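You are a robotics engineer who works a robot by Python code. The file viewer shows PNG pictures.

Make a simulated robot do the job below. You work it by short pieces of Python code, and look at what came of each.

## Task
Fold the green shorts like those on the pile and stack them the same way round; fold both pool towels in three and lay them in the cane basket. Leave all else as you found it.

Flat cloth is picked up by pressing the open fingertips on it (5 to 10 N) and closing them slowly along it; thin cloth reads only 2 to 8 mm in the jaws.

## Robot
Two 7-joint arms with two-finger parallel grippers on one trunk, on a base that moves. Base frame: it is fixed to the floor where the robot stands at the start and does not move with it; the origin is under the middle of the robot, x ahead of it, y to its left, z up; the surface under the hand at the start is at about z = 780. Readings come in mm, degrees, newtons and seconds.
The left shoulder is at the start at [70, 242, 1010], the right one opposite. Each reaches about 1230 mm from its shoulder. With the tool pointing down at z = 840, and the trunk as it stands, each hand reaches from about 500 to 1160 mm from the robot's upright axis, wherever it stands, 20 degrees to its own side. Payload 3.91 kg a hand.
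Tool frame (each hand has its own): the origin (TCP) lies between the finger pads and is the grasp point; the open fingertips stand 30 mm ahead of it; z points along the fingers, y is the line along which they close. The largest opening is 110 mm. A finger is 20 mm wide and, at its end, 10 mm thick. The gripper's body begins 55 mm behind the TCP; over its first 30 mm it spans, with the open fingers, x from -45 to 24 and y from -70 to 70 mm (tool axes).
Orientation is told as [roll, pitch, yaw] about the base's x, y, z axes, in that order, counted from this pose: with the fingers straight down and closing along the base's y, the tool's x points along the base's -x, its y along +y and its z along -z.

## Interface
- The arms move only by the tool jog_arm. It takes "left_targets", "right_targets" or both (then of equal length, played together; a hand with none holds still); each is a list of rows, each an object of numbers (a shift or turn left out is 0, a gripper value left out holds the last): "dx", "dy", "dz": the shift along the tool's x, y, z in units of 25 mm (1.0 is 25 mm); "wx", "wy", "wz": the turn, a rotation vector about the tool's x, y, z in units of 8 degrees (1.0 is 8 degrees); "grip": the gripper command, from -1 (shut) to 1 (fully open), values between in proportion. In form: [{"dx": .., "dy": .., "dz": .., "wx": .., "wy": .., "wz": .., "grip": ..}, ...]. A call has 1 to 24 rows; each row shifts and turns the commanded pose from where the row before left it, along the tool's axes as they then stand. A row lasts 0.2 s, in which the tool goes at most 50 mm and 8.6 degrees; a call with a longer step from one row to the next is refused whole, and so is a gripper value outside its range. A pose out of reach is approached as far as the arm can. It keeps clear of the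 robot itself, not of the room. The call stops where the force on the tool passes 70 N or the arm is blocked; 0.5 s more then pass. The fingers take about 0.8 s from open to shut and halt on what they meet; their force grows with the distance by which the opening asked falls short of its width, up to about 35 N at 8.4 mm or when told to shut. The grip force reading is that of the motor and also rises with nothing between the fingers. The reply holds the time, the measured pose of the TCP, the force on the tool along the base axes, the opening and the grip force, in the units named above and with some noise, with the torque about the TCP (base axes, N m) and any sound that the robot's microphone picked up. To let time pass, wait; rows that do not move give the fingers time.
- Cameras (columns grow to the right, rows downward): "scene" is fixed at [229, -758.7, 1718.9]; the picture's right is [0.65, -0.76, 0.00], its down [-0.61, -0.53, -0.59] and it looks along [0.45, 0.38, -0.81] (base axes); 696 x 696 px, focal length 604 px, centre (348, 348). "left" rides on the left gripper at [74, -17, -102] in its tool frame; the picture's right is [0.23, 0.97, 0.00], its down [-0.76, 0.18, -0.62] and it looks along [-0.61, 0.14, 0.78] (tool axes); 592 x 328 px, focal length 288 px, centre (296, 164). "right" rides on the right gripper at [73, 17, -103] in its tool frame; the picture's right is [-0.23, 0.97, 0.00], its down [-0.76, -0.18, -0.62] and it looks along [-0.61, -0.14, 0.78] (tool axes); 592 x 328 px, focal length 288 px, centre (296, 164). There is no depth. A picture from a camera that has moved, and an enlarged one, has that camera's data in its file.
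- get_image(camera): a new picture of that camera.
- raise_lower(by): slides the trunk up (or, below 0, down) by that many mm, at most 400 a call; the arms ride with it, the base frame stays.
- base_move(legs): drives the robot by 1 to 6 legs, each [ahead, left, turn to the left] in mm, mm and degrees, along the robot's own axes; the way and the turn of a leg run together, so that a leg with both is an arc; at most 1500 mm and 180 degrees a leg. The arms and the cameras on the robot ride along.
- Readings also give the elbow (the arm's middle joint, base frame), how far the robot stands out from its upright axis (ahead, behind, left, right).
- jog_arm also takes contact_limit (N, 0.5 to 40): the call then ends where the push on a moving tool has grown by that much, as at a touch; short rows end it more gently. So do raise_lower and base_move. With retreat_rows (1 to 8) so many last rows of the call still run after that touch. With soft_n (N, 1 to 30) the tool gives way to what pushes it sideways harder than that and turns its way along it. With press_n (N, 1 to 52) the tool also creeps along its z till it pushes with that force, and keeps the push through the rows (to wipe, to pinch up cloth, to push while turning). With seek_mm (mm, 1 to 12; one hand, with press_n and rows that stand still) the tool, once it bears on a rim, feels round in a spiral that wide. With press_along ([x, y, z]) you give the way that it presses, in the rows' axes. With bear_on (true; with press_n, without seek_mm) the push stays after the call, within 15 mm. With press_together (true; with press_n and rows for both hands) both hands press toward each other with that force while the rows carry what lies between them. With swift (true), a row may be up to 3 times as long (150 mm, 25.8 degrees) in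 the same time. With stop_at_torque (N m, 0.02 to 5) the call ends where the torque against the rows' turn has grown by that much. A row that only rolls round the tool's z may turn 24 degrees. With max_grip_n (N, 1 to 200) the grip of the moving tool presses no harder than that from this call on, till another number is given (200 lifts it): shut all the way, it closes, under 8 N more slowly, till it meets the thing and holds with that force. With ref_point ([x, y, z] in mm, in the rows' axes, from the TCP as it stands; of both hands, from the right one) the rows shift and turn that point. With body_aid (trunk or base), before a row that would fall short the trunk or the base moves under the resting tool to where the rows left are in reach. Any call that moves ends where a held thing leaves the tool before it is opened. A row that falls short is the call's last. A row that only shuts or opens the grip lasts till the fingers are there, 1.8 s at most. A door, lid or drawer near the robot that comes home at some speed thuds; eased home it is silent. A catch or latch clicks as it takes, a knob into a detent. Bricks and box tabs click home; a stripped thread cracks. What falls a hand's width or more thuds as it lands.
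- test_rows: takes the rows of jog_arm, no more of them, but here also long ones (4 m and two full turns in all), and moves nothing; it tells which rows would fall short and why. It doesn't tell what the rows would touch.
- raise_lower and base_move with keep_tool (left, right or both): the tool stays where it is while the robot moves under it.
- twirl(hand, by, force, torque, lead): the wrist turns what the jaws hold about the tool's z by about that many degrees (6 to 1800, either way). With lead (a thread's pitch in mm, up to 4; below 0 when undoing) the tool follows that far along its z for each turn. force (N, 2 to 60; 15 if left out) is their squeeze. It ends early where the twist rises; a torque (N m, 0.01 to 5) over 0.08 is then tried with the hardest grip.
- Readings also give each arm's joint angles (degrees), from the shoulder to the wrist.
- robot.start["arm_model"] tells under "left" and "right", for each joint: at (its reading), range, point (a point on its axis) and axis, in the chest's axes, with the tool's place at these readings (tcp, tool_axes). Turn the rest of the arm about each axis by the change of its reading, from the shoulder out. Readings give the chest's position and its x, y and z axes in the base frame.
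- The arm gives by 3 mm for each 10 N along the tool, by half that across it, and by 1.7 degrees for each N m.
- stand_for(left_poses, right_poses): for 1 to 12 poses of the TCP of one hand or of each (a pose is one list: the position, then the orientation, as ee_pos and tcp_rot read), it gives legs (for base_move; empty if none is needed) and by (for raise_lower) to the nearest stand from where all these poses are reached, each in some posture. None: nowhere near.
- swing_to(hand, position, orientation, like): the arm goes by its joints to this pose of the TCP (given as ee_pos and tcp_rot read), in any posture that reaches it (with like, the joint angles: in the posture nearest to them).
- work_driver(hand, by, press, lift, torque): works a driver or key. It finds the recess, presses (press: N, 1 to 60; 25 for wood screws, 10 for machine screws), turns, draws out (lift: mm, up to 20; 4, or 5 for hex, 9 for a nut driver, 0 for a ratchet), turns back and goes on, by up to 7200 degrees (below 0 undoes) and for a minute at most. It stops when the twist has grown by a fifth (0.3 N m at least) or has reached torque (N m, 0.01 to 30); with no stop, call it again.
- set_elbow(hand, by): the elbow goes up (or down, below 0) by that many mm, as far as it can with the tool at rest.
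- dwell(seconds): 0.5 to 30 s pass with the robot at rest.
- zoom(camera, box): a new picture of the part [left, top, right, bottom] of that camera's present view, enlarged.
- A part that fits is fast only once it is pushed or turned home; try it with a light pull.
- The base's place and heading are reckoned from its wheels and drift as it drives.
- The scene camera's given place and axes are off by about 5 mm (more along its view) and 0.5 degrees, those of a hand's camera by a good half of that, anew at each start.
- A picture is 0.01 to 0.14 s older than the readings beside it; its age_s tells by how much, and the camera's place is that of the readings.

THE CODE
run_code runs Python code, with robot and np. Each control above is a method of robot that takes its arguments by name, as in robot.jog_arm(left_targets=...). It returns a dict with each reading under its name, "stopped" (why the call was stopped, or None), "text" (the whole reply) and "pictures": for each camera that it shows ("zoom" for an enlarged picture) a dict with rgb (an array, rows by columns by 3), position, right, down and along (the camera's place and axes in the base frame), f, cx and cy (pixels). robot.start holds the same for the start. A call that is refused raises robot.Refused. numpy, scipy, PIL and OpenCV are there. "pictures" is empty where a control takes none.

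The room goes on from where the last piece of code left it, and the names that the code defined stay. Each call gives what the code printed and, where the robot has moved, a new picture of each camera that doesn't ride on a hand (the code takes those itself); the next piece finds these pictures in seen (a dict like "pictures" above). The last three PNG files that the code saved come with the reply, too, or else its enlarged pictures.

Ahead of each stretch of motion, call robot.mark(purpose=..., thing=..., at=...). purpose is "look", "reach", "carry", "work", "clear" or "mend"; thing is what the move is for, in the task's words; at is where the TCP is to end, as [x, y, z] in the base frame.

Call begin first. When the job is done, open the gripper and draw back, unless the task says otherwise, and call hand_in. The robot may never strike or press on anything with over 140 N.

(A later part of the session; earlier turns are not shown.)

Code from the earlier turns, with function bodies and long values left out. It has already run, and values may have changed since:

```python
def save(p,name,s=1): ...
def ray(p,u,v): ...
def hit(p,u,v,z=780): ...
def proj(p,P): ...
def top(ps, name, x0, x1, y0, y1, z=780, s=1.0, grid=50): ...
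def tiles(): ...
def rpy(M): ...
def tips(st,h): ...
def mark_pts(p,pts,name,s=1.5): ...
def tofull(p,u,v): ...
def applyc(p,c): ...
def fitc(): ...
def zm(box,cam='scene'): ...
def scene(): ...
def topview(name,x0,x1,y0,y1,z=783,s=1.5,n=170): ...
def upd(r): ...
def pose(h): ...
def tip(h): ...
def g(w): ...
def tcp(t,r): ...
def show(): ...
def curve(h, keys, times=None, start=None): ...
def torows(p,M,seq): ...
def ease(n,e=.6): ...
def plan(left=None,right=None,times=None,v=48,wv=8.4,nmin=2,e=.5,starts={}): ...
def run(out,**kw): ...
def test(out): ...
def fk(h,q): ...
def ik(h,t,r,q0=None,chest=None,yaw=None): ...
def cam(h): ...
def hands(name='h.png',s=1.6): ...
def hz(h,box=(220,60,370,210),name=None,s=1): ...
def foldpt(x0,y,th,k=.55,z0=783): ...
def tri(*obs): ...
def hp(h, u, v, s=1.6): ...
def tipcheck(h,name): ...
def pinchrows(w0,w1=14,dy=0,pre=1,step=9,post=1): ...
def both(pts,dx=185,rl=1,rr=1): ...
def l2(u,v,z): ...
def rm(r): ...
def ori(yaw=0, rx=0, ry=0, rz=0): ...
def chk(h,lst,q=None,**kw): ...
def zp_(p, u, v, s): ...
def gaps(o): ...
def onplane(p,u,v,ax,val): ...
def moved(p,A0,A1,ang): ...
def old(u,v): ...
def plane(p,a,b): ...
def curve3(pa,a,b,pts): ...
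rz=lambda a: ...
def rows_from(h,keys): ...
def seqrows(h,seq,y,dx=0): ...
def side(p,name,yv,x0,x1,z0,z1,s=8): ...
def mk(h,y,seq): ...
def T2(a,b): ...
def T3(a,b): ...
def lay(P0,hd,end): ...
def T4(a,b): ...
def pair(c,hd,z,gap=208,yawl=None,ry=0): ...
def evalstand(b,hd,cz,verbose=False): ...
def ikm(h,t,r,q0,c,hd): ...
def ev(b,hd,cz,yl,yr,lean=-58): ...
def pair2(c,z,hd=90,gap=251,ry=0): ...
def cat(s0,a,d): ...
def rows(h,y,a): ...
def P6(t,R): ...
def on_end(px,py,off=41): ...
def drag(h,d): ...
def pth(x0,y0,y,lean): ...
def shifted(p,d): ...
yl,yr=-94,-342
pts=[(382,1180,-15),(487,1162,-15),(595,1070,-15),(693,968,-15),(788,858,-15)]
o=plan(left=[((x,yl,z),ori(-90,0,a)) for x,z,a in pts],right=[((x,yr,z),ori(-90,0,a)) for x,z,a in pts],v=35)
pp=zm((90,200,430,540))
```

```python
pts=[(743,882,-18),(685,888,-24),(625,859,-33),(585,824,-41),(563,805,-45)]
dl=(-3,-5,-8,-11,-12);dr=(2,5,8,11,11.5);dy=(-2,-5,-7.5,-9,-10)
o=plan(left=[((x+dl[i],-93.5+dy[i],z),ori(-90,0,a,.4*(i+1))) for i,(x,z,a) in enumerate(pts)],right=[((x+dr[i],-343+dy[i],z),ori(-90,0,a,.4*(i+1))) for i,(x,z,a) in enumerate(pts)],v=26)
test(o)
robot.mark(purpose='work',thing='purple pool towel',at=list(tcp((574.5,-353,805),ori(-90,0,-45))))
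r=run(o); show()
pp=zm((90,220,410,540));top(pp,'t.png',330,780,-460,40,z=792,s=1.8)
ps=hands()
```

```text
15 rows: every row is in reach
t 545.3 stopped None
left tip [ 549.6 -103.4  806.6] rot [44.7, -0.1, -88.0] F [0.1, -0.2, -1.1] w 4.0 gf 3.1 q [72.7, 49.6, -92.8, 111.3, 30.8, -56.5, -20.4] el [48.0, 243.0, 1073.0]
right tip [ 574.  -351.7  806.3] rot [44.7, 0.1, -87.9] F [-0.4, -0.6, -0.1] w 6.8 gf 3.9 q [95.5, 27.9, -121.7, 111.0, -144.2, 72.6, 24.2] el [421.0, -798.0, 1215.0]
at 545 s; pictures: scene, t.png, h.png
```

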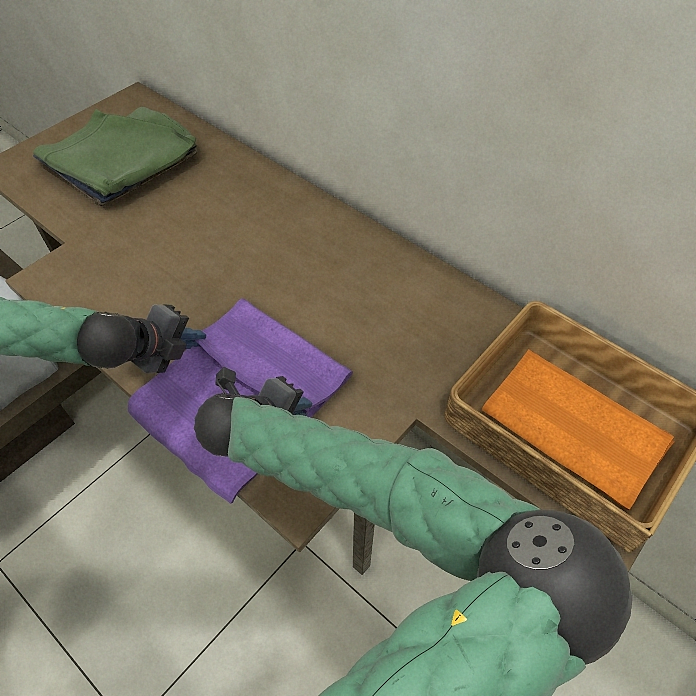

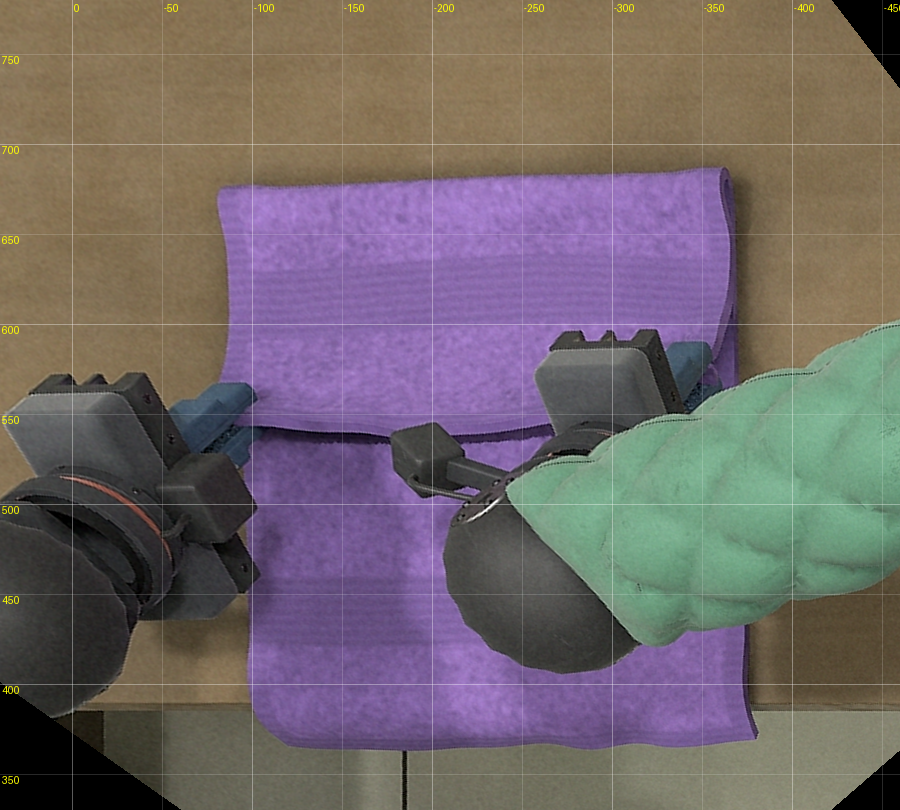

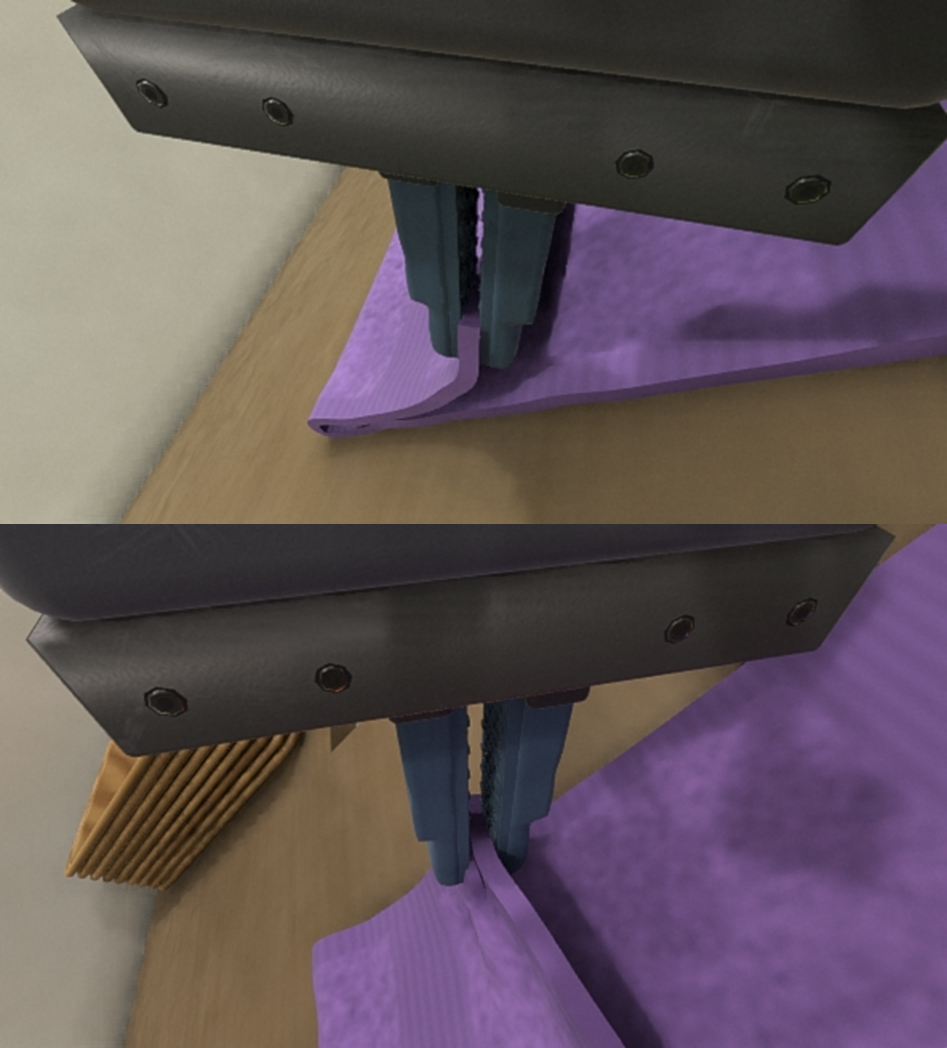

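```python
robot.mark(purpose='clear',thing='purple pool towel',at=list(tcp((515,-354,820),ori(-90,0,-47))))
def pth(y0,y,x0,lean,z):
    return [((x0-22,y0,809),ori(-90,0,-45,2),24),((x0-60,y0-1,821),ori(-90,0,-47,2),26),((425,y,837),ori(-90,0,-53,2),36),((356,y,818),ori(-90,0,lean+2,2),50),((338,y,z),ori(-90,0,lean,2),58)]
o=plan(left=pth(-103.5,-109,550,-68,777),right=pth(-352,-358,574,-58,782),v=32)
o={h:[{'grip':g(24)},{}]+rs for h,rs in o.items()}
test(o)
r=run(o); show()
pp=zm((90,220,410,540));top(pp,'t.png',330,780,-460,40,z=790,s=1.8)
ps=hands()
```

```text
14 rows: every row is in reach
t 549.0 stopped None
left tip [ 338.8 -108.5  776.2] rot [68.1, 0.1, -87.8] F [0.1, 0.8, -0.2] w 58.0 gf 0.1 q [50.9, 63.8, -93.5, 133.0, -23.4, -61.5, 5.4] el [-117.0, 289.0, 1014.0]
right tip [ 337.5 -357.7  782.1] rot [58.0, 0.0, -88.2] F [-0.5, -0.9, -0.2] w 57.6 gf 0.0 q [87.0, 17.7, -128.0, 131.2, -161.0, 106.8, 46.6] el [431.0, -704.0, 1138.0]
at 549 s; pictures: scene, t.png, h.png
```

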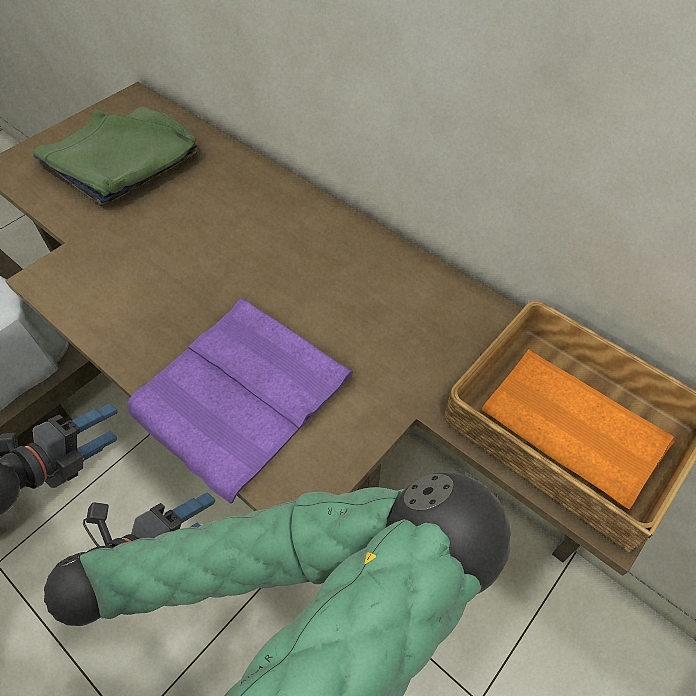

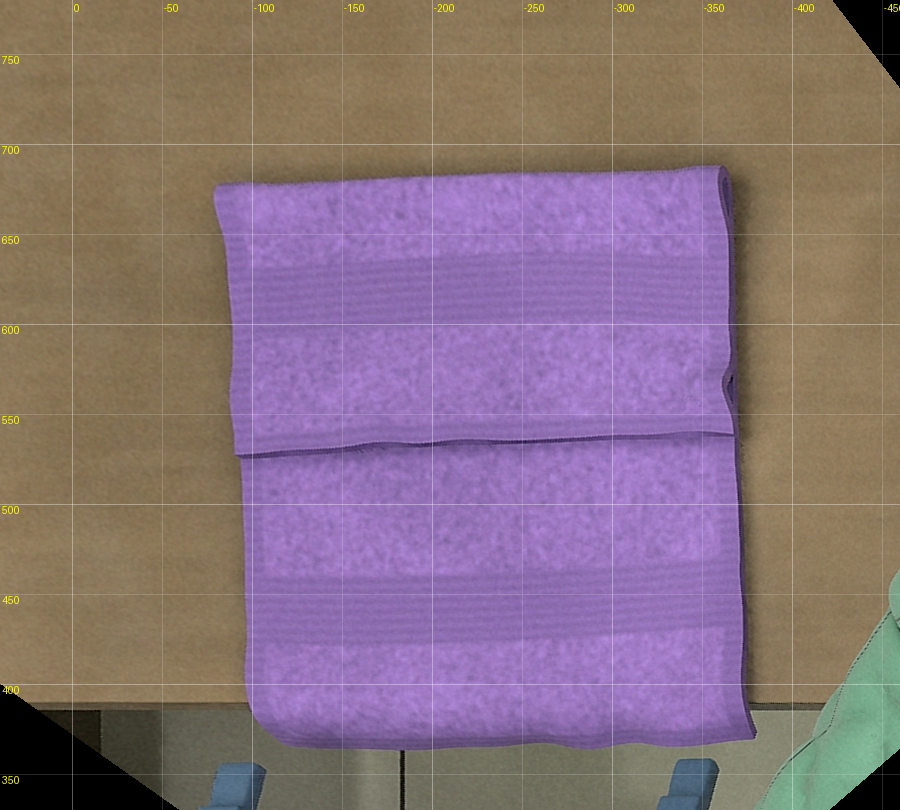

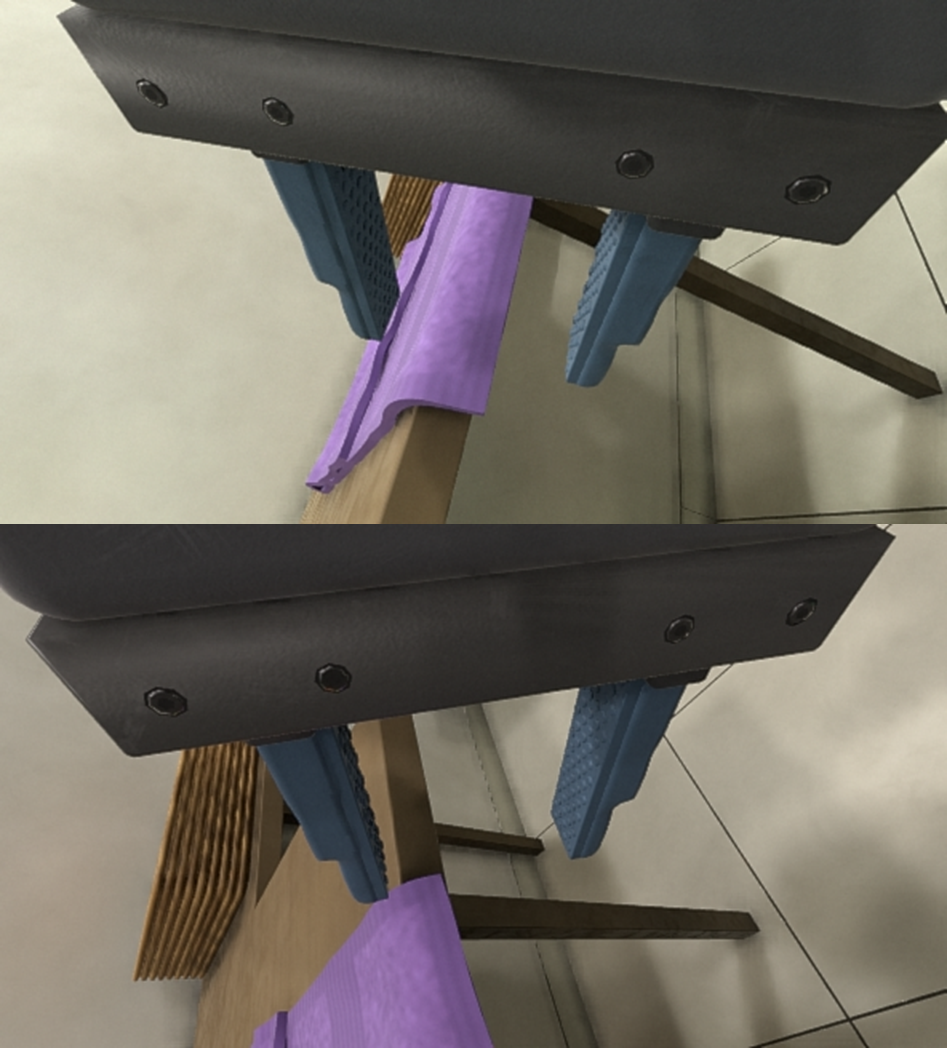

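```python
for h,p,(u,v),P in (('left',ps[0],(485,413),(365,-123,790)),('right',ps[1],(441,875),(370,-379,790))):
    uv=proj(pp,np.array(P,float))
    print(h,tri((p,*hp(h,u,v)),(pp,*uv)))
for u,v in ((400,405),(430,403),(460,408),(485,413)): print(onplane(ps[0],*hp('left',u,v),1,-97).round(1))
p1=hz('left',(240,20,390,120),s=1.6)
```

```text
left (array([371.3, -97.7, 755.2]), [1.5, 1.5])
right (array([ 373.2, -371.6,  772.3]), [0.4, 0.4])
[401.1 -97.  783.5]
[384.9 -97.  774.7]
[377.9 -97.  764.3]
[373.1 -97.  755.6]
at 549 s; pictures: hz_left.png
```

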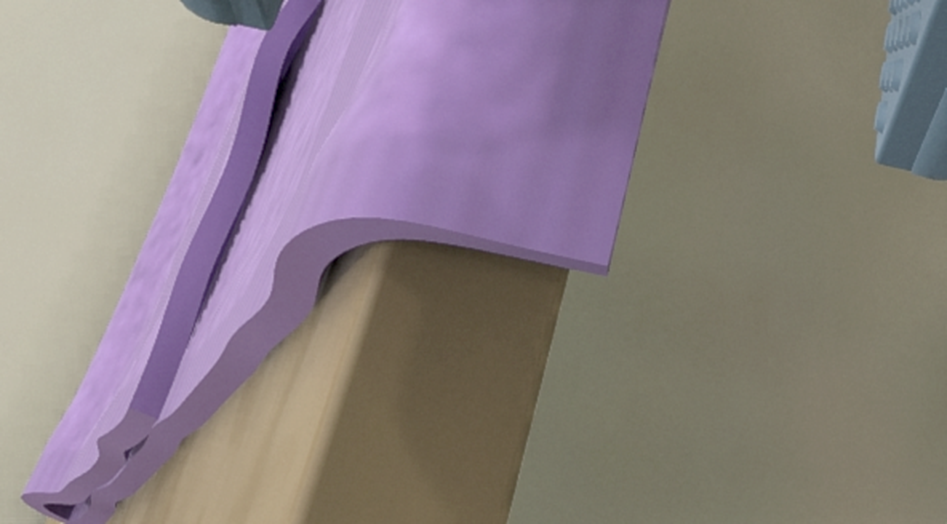

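```python
def seq2(h,seq,y,rz=0):
    p,M=pose(h);return torows(p,M,[(tcp((x,y,z),ori(-90,0,a,rz)),ori(-90,0,a,rz),w) for x,z,a,w in seq])
robot.mark(purpose='reach',thing='purple pool towel',at=list(tcp((388,-358,789),ori(-90,0,-58,2))))
a=-68;L=seq2('left',[(348,768,a,62),(370,765,a,62),(392,765,a,62),(406,766,a,60),(404,770,a,52),(395,774,a,42),(387,781,a,28),(385,787,a,14),(385,790,a,8),(385,790,a,0),(385,790,a,0),(385,790,a,0),(385,790,a,0)],-111,2)
a=-58;R=seq2('right',[(346,779,a,52),(366,776,a,50),(386,776,a,50),(398,776,a,50),(398,777,a,46),(397,780,a,40),(392,784,a,27),(389,787,a,14),(388,789,a,8),(388,789,a,0),(388,789,a,0),(388,789,a,0),(388,789,a,0)],-358,2)
r=upd(robot.jog_arm(left_targets=L,right_targets=R)); show()
ps=hands()
pp=zm((90,220,410,540));top(pp,'t.png',330,780,-460,40,z=790,s=1.8)
```

```text
t 552.0 stopped None
left tip [ 385.3 -111.3  789.6] rot [67.8, -0.3, -88.2] F [-0.2, 0.4, -1.0] w 2.9 gf 26.4 q [54.3, 61.2, -92.2, 129.9, -18.0, -59.5, 3.5] el [-88.0, 282.0, 1016.0]
right tip [ 388.5 -358.4  788.5] rot [57.9, -0.1, -88.2] F [-0.2, -0.8, -0.4] w 2.9 gf 28.2 q [90.0, 20.1, -128.1, 128.2, -160.4, 100.5, 44.0] el [431.0, -727.0, 1166.0]
at 552 s; pictures: scene, h.png, t.png
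```

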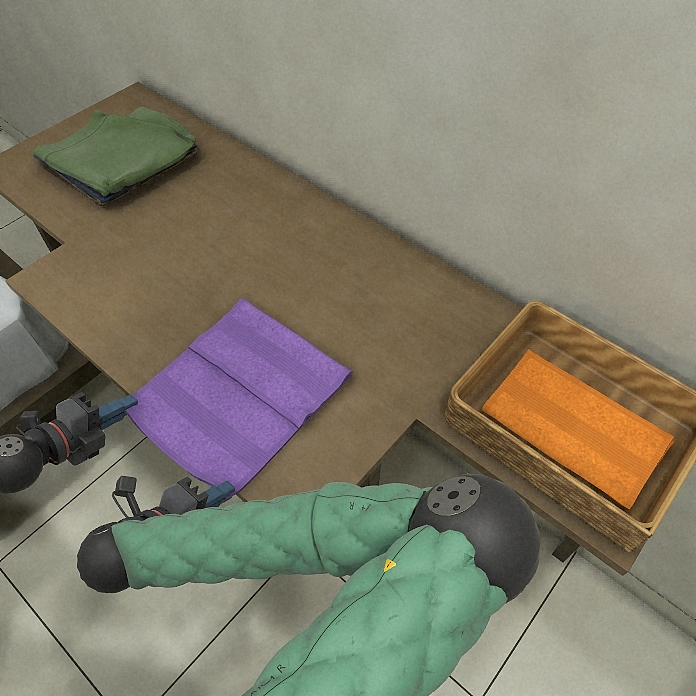

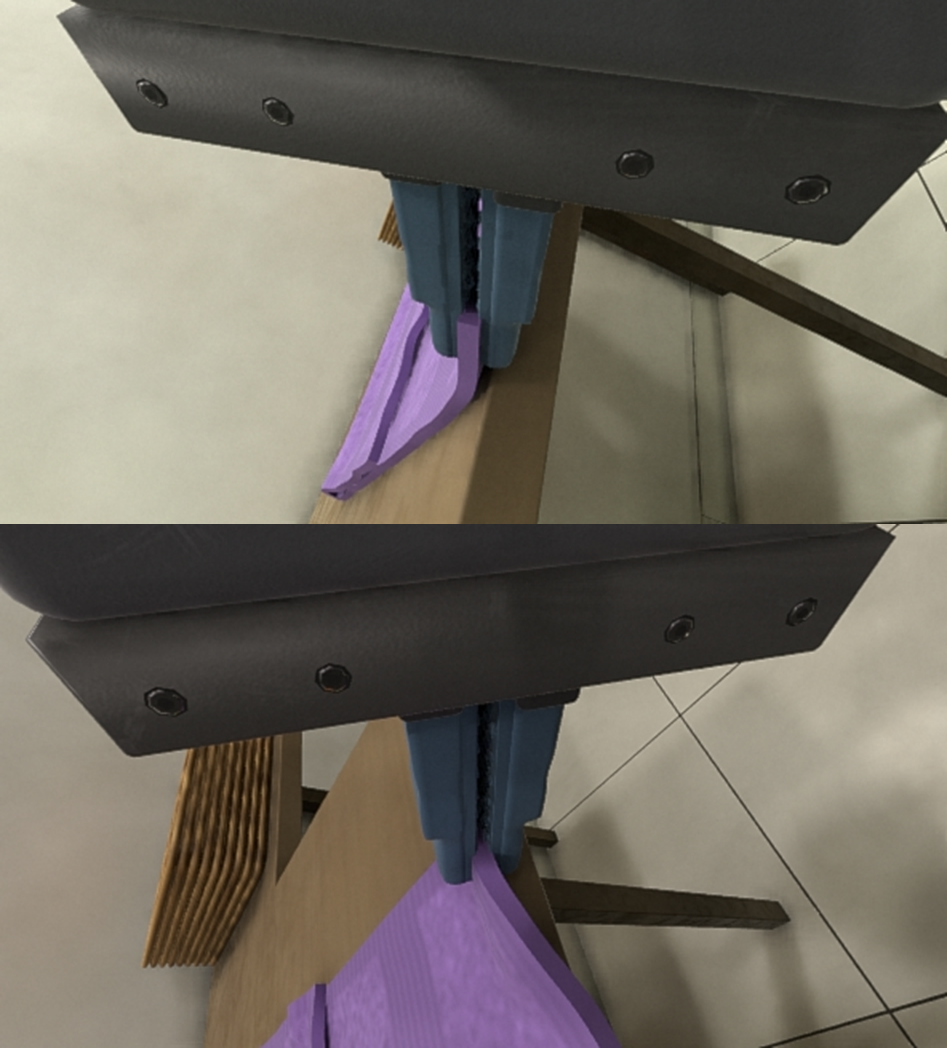

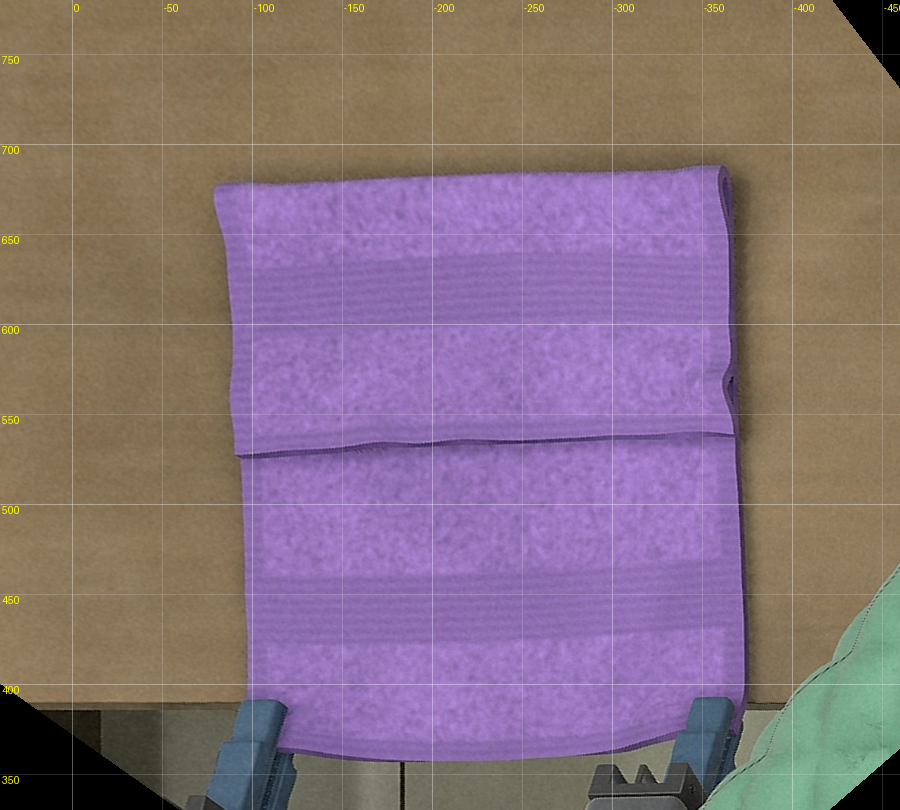

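```python
A=(-48,-27,-10,3,11,15)
Lp=[((x,y,z),ori(-90,0,a,2)) for (x,y,z),a in zip([(424,-109.5,843),(478,-107.5,882),(533,-105,885),(585,-103,857),(622,-101.5,826),(638,-101,809)],A)]
Rp=[((x,y,z),ori(-90,0,a,2)) for (x,y,z),a in zip([(429,-357,845),(488,-355,887),(546,-353,890),(601,-351,860),(640,-349.5,827),(656,-349,809)],(-43,-25,-10,3,11,15))]
o=plan(left=Lp,right=Rp,v=28)
test(o);gaps(o)
```

```text
18 rows: every row is in reach
[247. 247. 247. 248. 248. 248. 248. 248. 248. 249. 249. 249. 249. 249.
 249. 249. 249. 249.]
at 552 s; pictures: scene
```

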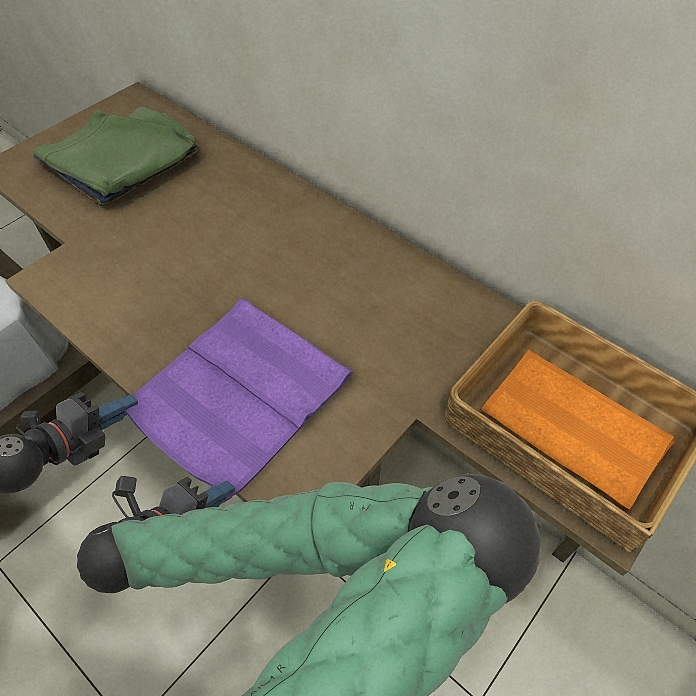

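```python
robot.mark(purpose='work',thing='purple pool towel',at=list(tcp(*Rp[-1])))
r=run(o); show()
pp=zm((130,230,400,500));top(pp,'t.png',450,780,-460,0,z=794,s=1.9)
ps=hands()
```

```text
t 556.6 stopped None
left tip [ 637.9 -101.8  810. ] rot [-14.9, 0.2, -88.1] F [-0.1, 0.1, -0.7] w 2.9 gf 25.8 q [81.7, 25.2, -92.7, 64.7, 92.4, -93.8, -61.2] el [226.0, 88.0, 1114.0]
right tip [ 656.8 -348.2  809. ] rot [-14.7, 0.2, -87.8] F [0.6, 0.1, -0.3] w 2.9 gf 28.1 q [88.9, 23.1, -106.0, 71.0, -73.3, 81.5, -34.6] el [429.0, -749.0, 1168.0]
at 557 s; pictures: scene, t.png, h.png
```

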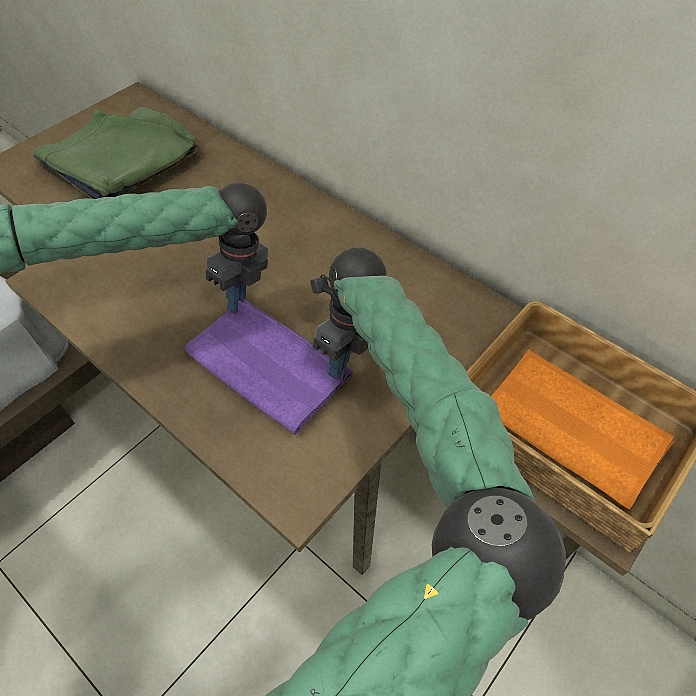

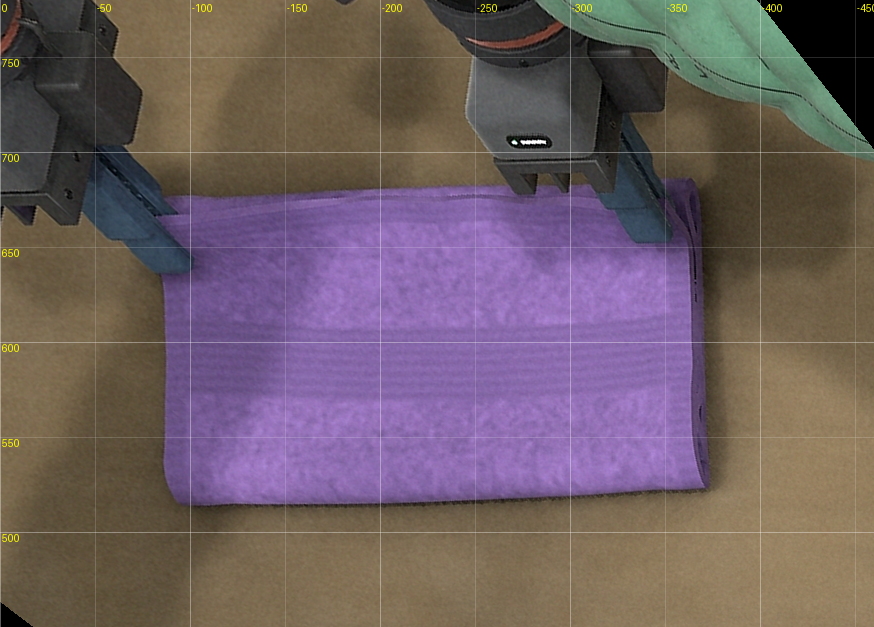

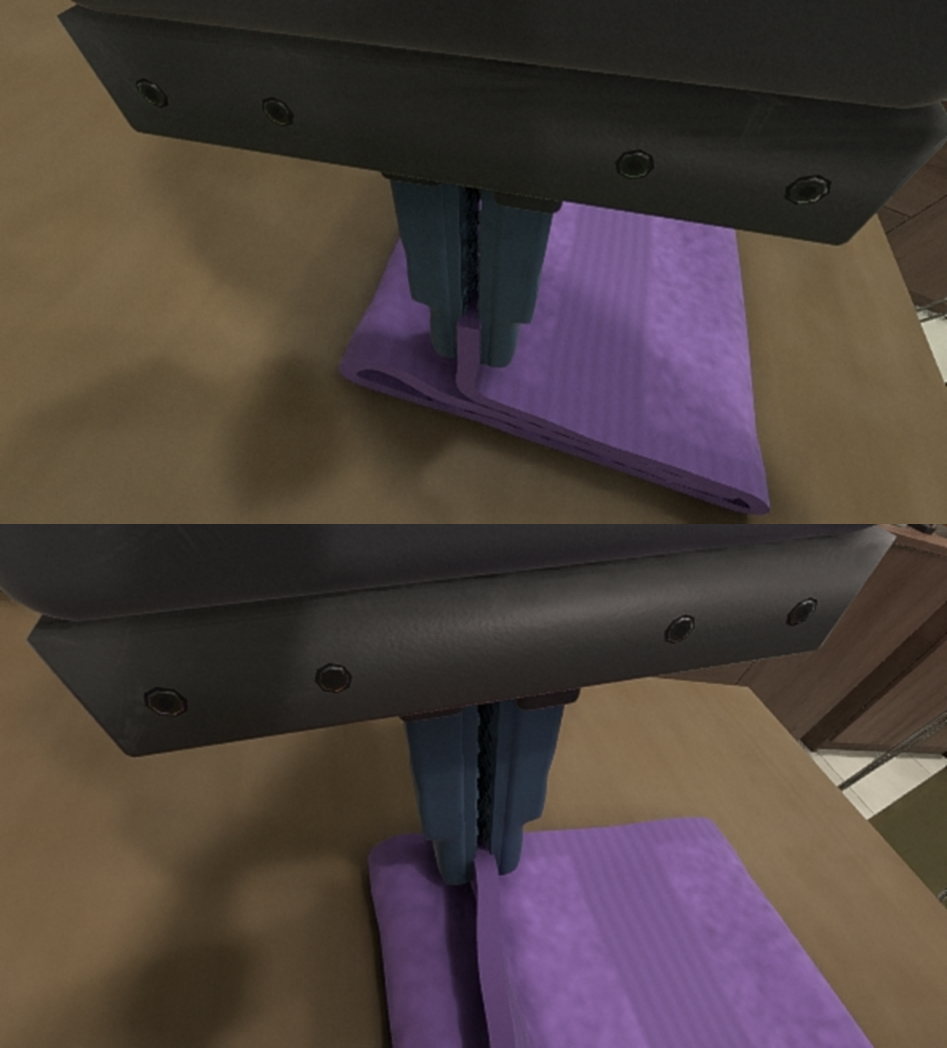

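```python
robot.mark(purpose='clear',thing='purple pool towel',at=list(tcp((690,-345,840),ori(-90))))
def rel(h,x0,y0,x1,y1):
    S=[(x0,y0,810,15,24),(x0+1,y0,810,15,28),(x0+8,y0,811,14,28),(x0+22,y0,813,11,28),(x0+37,y0,820,7,28),(x0+40,y0,834,3,28),
       (x0+22,y0+(y1-y0)*.25,843,1,28),(x0-8,y0+(y1-y0)*.55,838,0,28),(x1+16,y0+(y1-y0)*.8,824,0,28),(x1+3,y0+(y1-y0)*.96,808,0,28),(x1,y1,799,0,28)]
    p,M=pose(h);return torows(p,M,[(tcp((x,y,z),ori(-90,0,a,2*a/15)),ori(-90,0,a,2*a/15),w) for x,y,z,a,w in S])
o={'left':rel('left',638,-101.5,583,-136),'right':rel('right',656.5,-348.5,590,-319)};test(o)
r=run(o); show()
pp=zm((130,230,400,500));top(pp,'t.png',450,780,-460,0,z=794,s=1.9)
ps=hands()
```

```text
11 rows: every row is in reach
t 559.4 stopped None
left tip [ 582.7 -135.2  799.7] rot [0.0, 0.0, -89.9] F [-0.1, 0.2, -0.7] w 28.1 gf 0.1 q [81.1, 34.1, -93.6, 86.7, 82.4, -80.7, -49.2] el [173.0, 154.0, 1113.0]
right tip [ 589.4 -318.3  799.6] rot [-0.2, -0.3, -90.0] F [0.3, 0.2, -0.2] w 27.7 gf 0.0 q [92.8, 24.9, -111.3, 88.8, -87.3, 69.9, -14.0] el [427.0, -766.0, 1199.0]
at 559 s; pictures: scene, t.png, h.png
```

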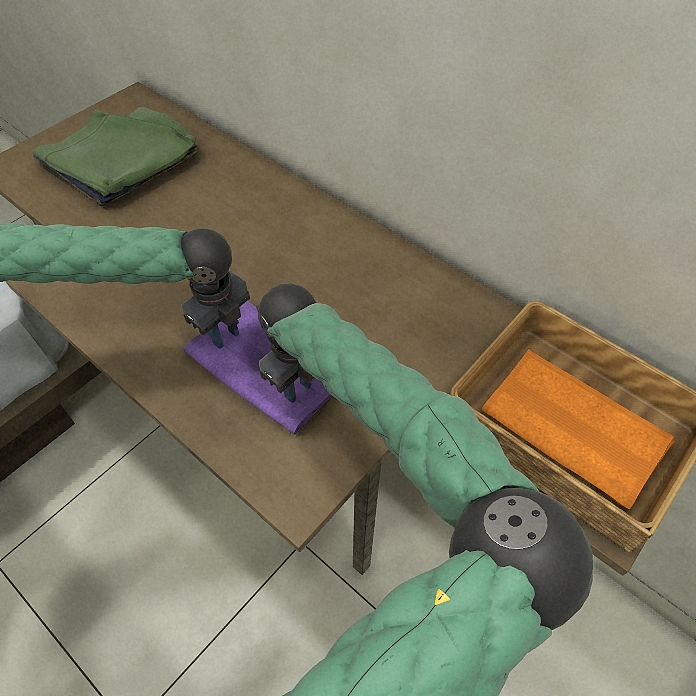

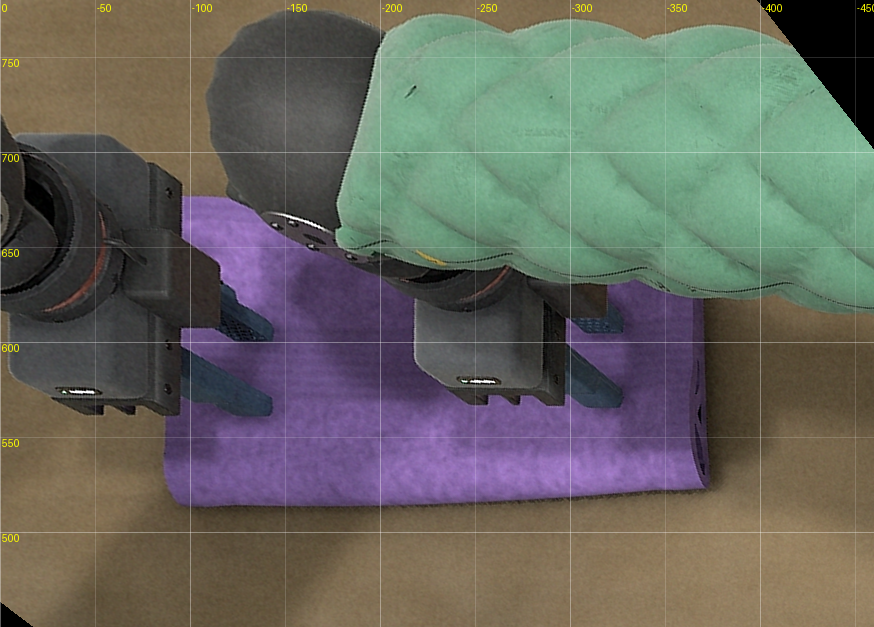

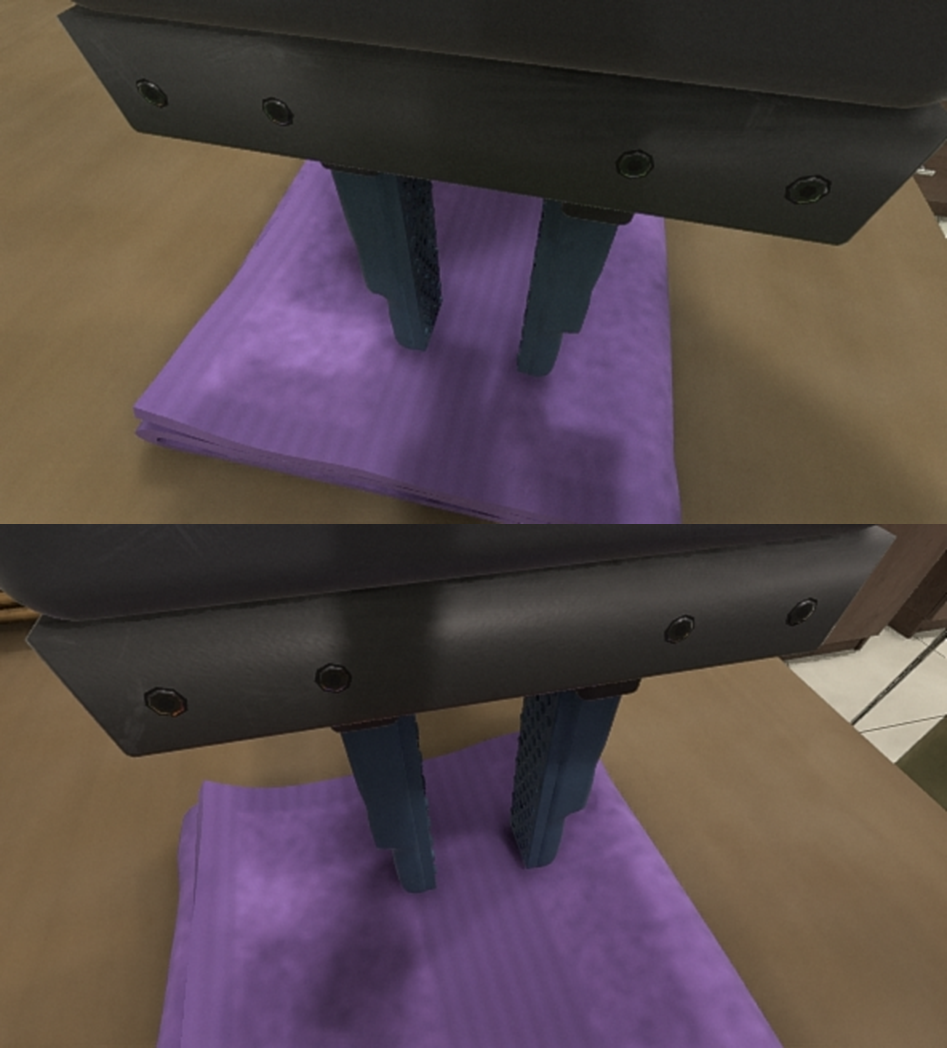

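```python
robot.mark(purpose='work',thing='purple pool towel',at=list(tcp((426,-319,790),ori(-90))))
pr=np.array([.06,.11,.14,.16,.16,.16,.13,.08])
L=[{}]*4+[{'dy':float(-158*k/25)} for k in pr];R=[{}]*4+[{'dy':float(-164*k/25)} for k in pr]
r=upd(robot.jog_arm(left_targets=L,right_targets=R,press_n=5)); show()
pp=zm((90,310,330,550));top(pp,'t.png',320,620,-440,-10,z=792,s=2)
```

```text
t 562.3 stopped None
left tip [ 425.8 -135.9  790.3] rot [0.3, 0.1, -89.9] F [1.4, 0.4, 4.5] w 27.7 gf 0.0 q [77.8, 46.0, -93.6, 109.8, 77.0, -81.1, -37.7] el [85.0, 227.0, 1101.0]
right tip [ 426.6 -318.2  790.7] rot [0.1, -0.3, -90.0] F [2.3, 0.0, 4.3] w 27.7 gf 0.0 q [92.9, 27.1, -112.5, 109.2, -95.4, 69.3, 5.6] el [424.0, -787.0, 1198.0]
at 562 s; pictures: scene, t.png
```

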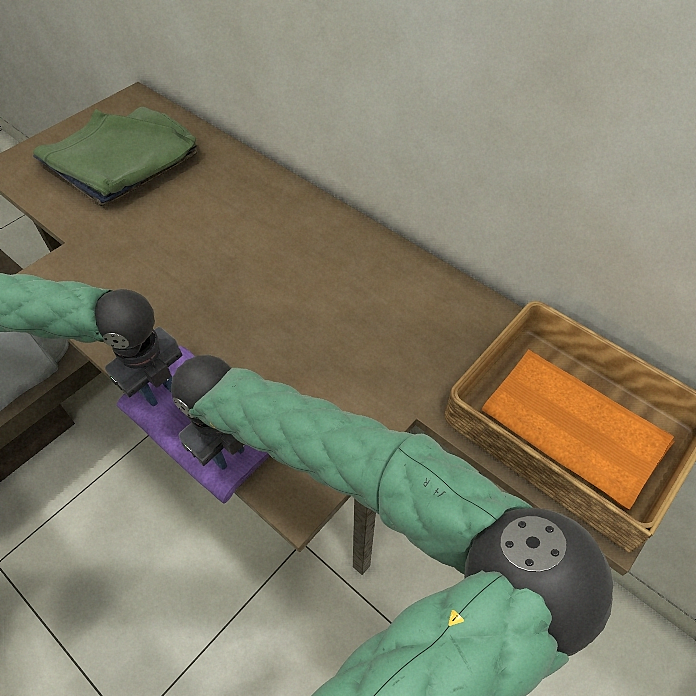

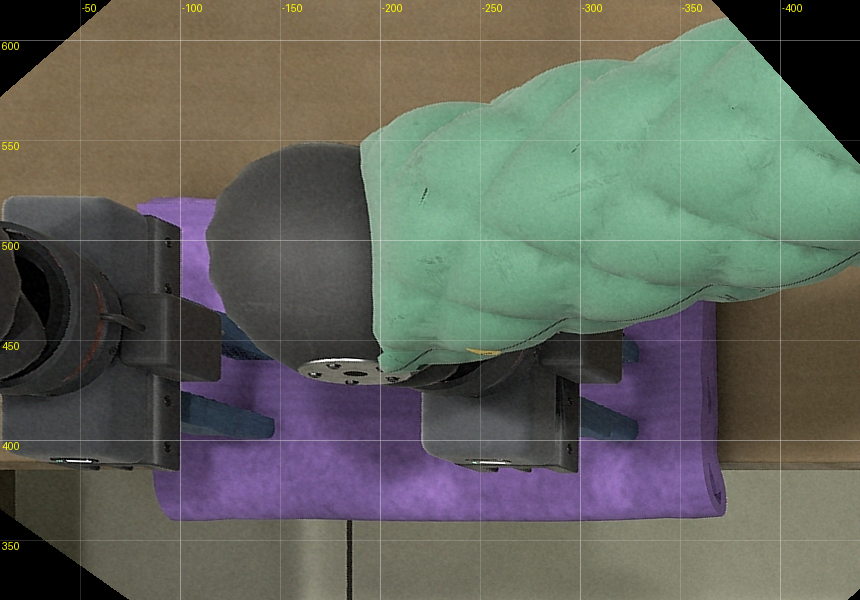

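```python
robot.mark(purpose='reach',thing='purple pool towel',at=list(tcp((336,-329,779),ori(-90,0,-58))))
def pth(y0,y,lean):
    return [((421,y0,808),ori(-90,0,-4),30),((390,(y0+y)/2,833),ori(-90,0,-24),40),((343,y,820),ori(-90,0,-45),56),((335,y,780),ori(-90,0,lean),66)]
pre={h:[{'dy':-4/25}] for h in('left','right')}
st={h:(pose(h)[0]+np.array([-4,0,0]),pose(h)[1]) for h in pre}
o=plan(left=pth(-136,-127,-60),right=pth(-318,-329,-58),v=30,starts=st)
o={h:pre[h]+o[h] for h in o}
test(o)
r=run(o); show()
pp=zm((90,310,330,550));save(pp,'z.png',1.3);top(pp,'t.png',320,620,-440,-10,z=790,s=2)
ps=hands()
```

```text
11 rows: every row is in reach
t 565.0 stopped None
left tip [ 333.4 -127.7  777.8] rot [60.0, -0.2, -89.8] F [-0.1, 0.3, -0.6] w 65.9 gf 0.0 q [55.4, 62.9, -95.1, 135.0, -10.4, -61.6, -0.8] el [-99.0, 289.0, 1027.0]
right tip [ 333.9 -328.6  778.8] rot [57.7, 0.1, -90.0] F [-0.4, -0.9, -0.2] w 65.9 gf 0.2 q [92.0, 9.7, -131.4, 128.4, -152.3, 104.7, 55.1] el [430.0, -630.0, 1182.0]
at 565 s; pictures: scene, z.png, t.png, h.png
```

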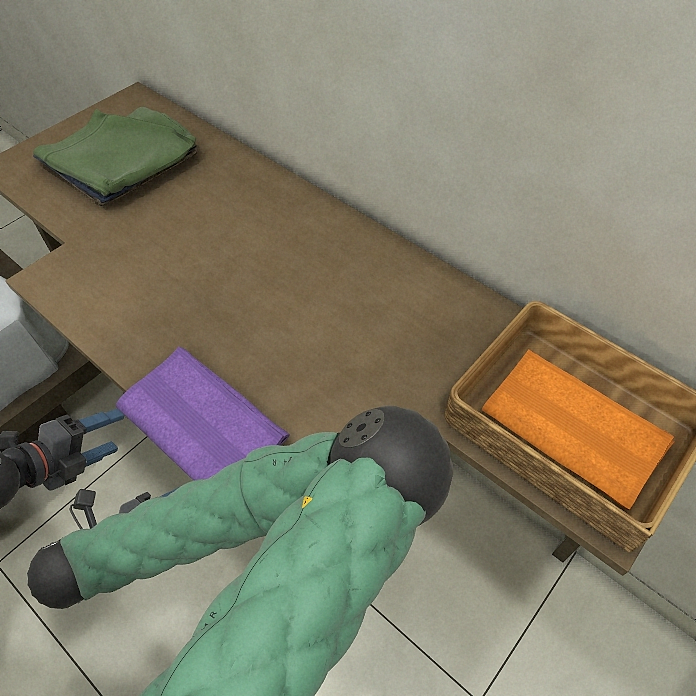

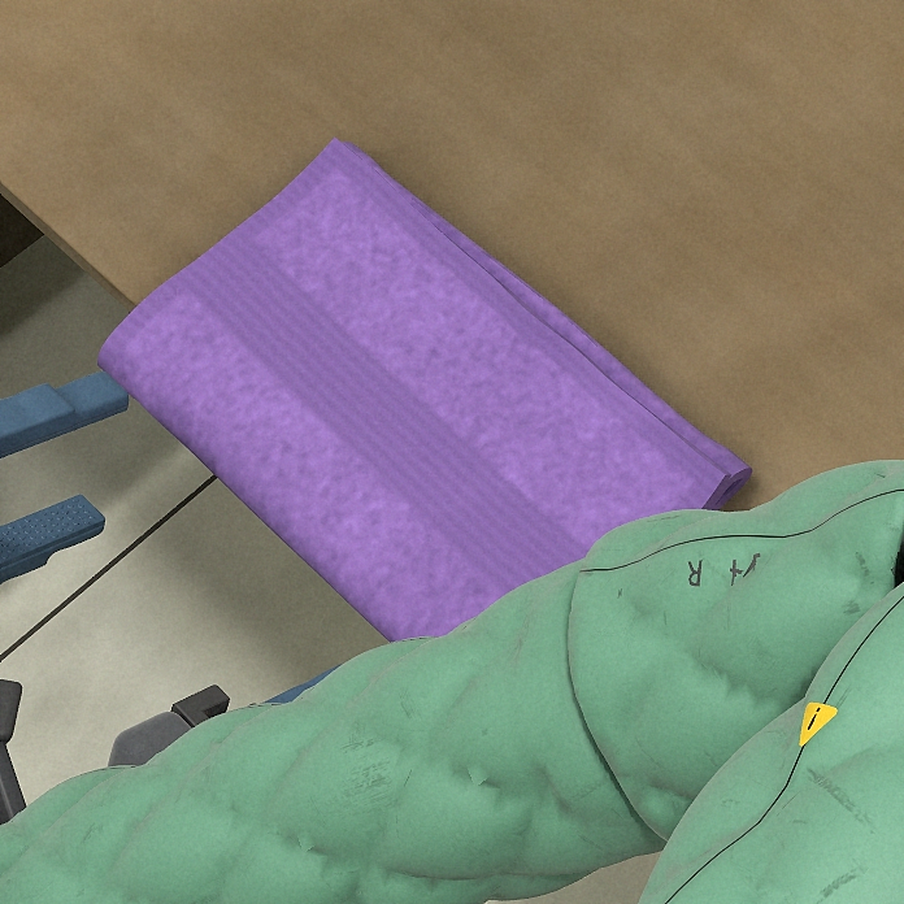

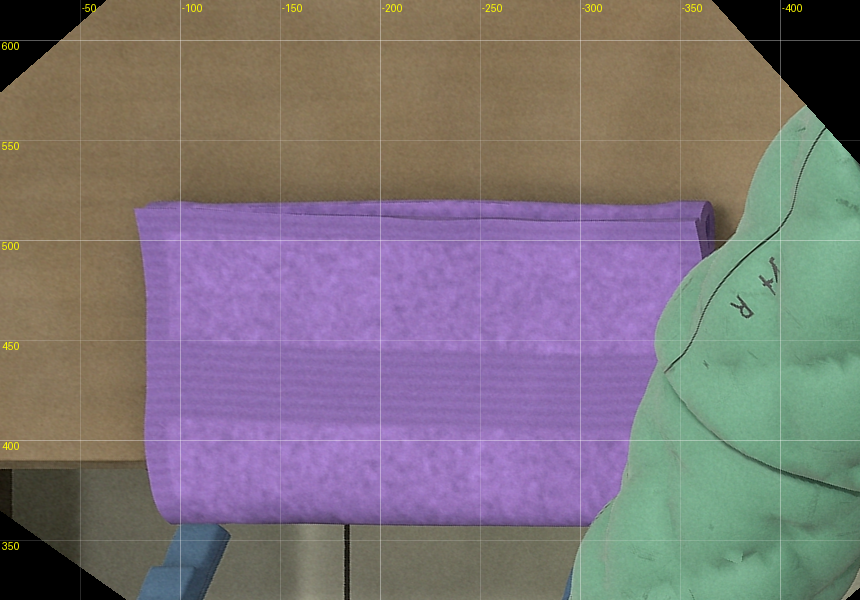

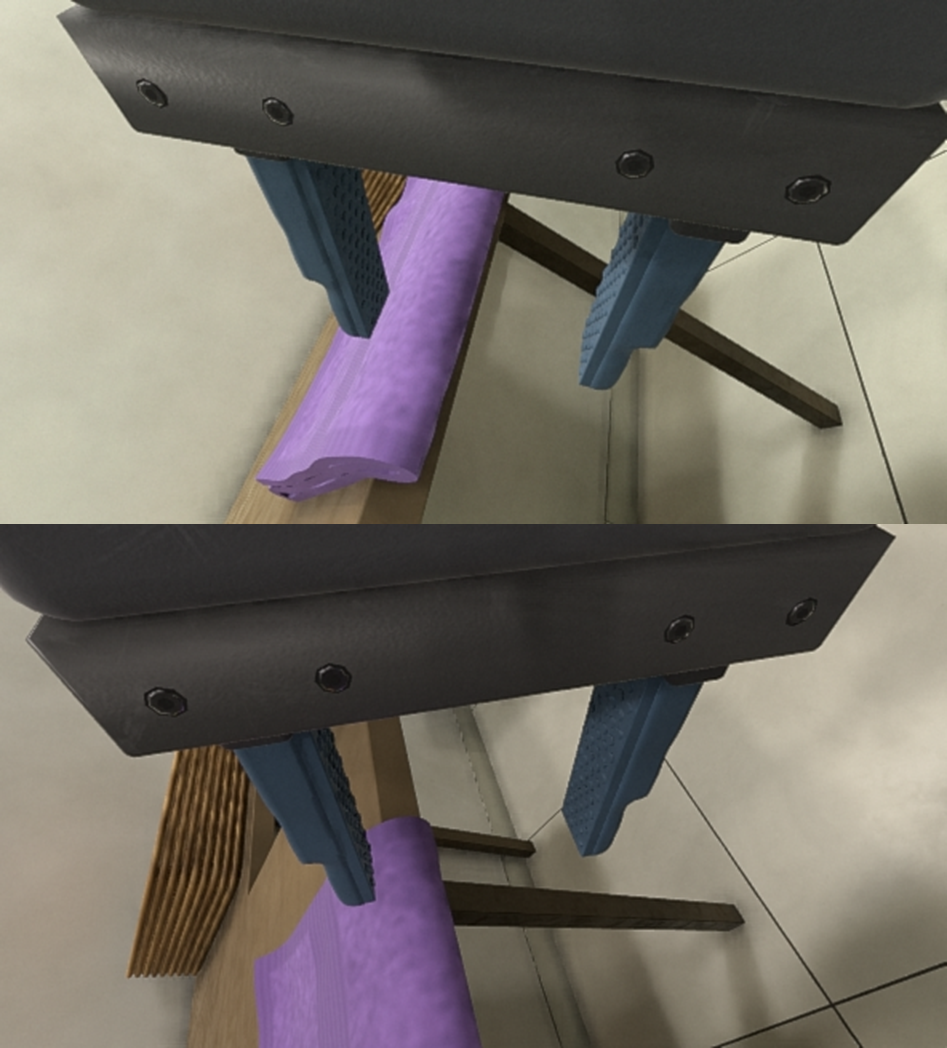

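```python
robot.mark(purpose='reach',thing='purple pool towel',at=list(tcp((388.5,-328,793),ori(-90,0,-58))))
def rows(h,y,a): return seqrows(h,[(345,778,a,66),(367,778,a,66),(389,778,a,66),(403,778,a,66),(403,779,a,62),(399,784,a,50),(395,789,a,36),(391,792,a,23),(388.5,793,a,0),(388.5,793,a,0),(388.5,793,a,0),(388.5,793,a,0)],y)
r=upd(robot.jog_arm(left_targets=rows('left',-127.5,-60),right_targets=rows('right',-328.5,-58))); show()
ps=hands()
pp=zm((90,310,330,550));save(pp,'z.png',1.3)
```

```text
t 568.3 stopped None
left tip [ 389.2 -126.6  792.7] rot [59.7, 0.1, -90.3] F [0.2, 0.3, -0.8] w 7.9 gf 33.1 q [60.2, 60.0, -94.5, 130.7, -4.0, -59.6, -3.3] el [-63.0, 282.0, 1035.0]
right tip [ 388.6 -329.9  793.2] rot [57.9, -0.2, -90.1] F [0.0, -0.5, -0.2] w 8.3 gf 19.8 q [95.6, 12.5, -131.7, 125.8, -152.1, 98.8, 51.7] el [432.0, -657.0, 1215.0]
at 568 s; pictures: scene, h.png, z.png
```

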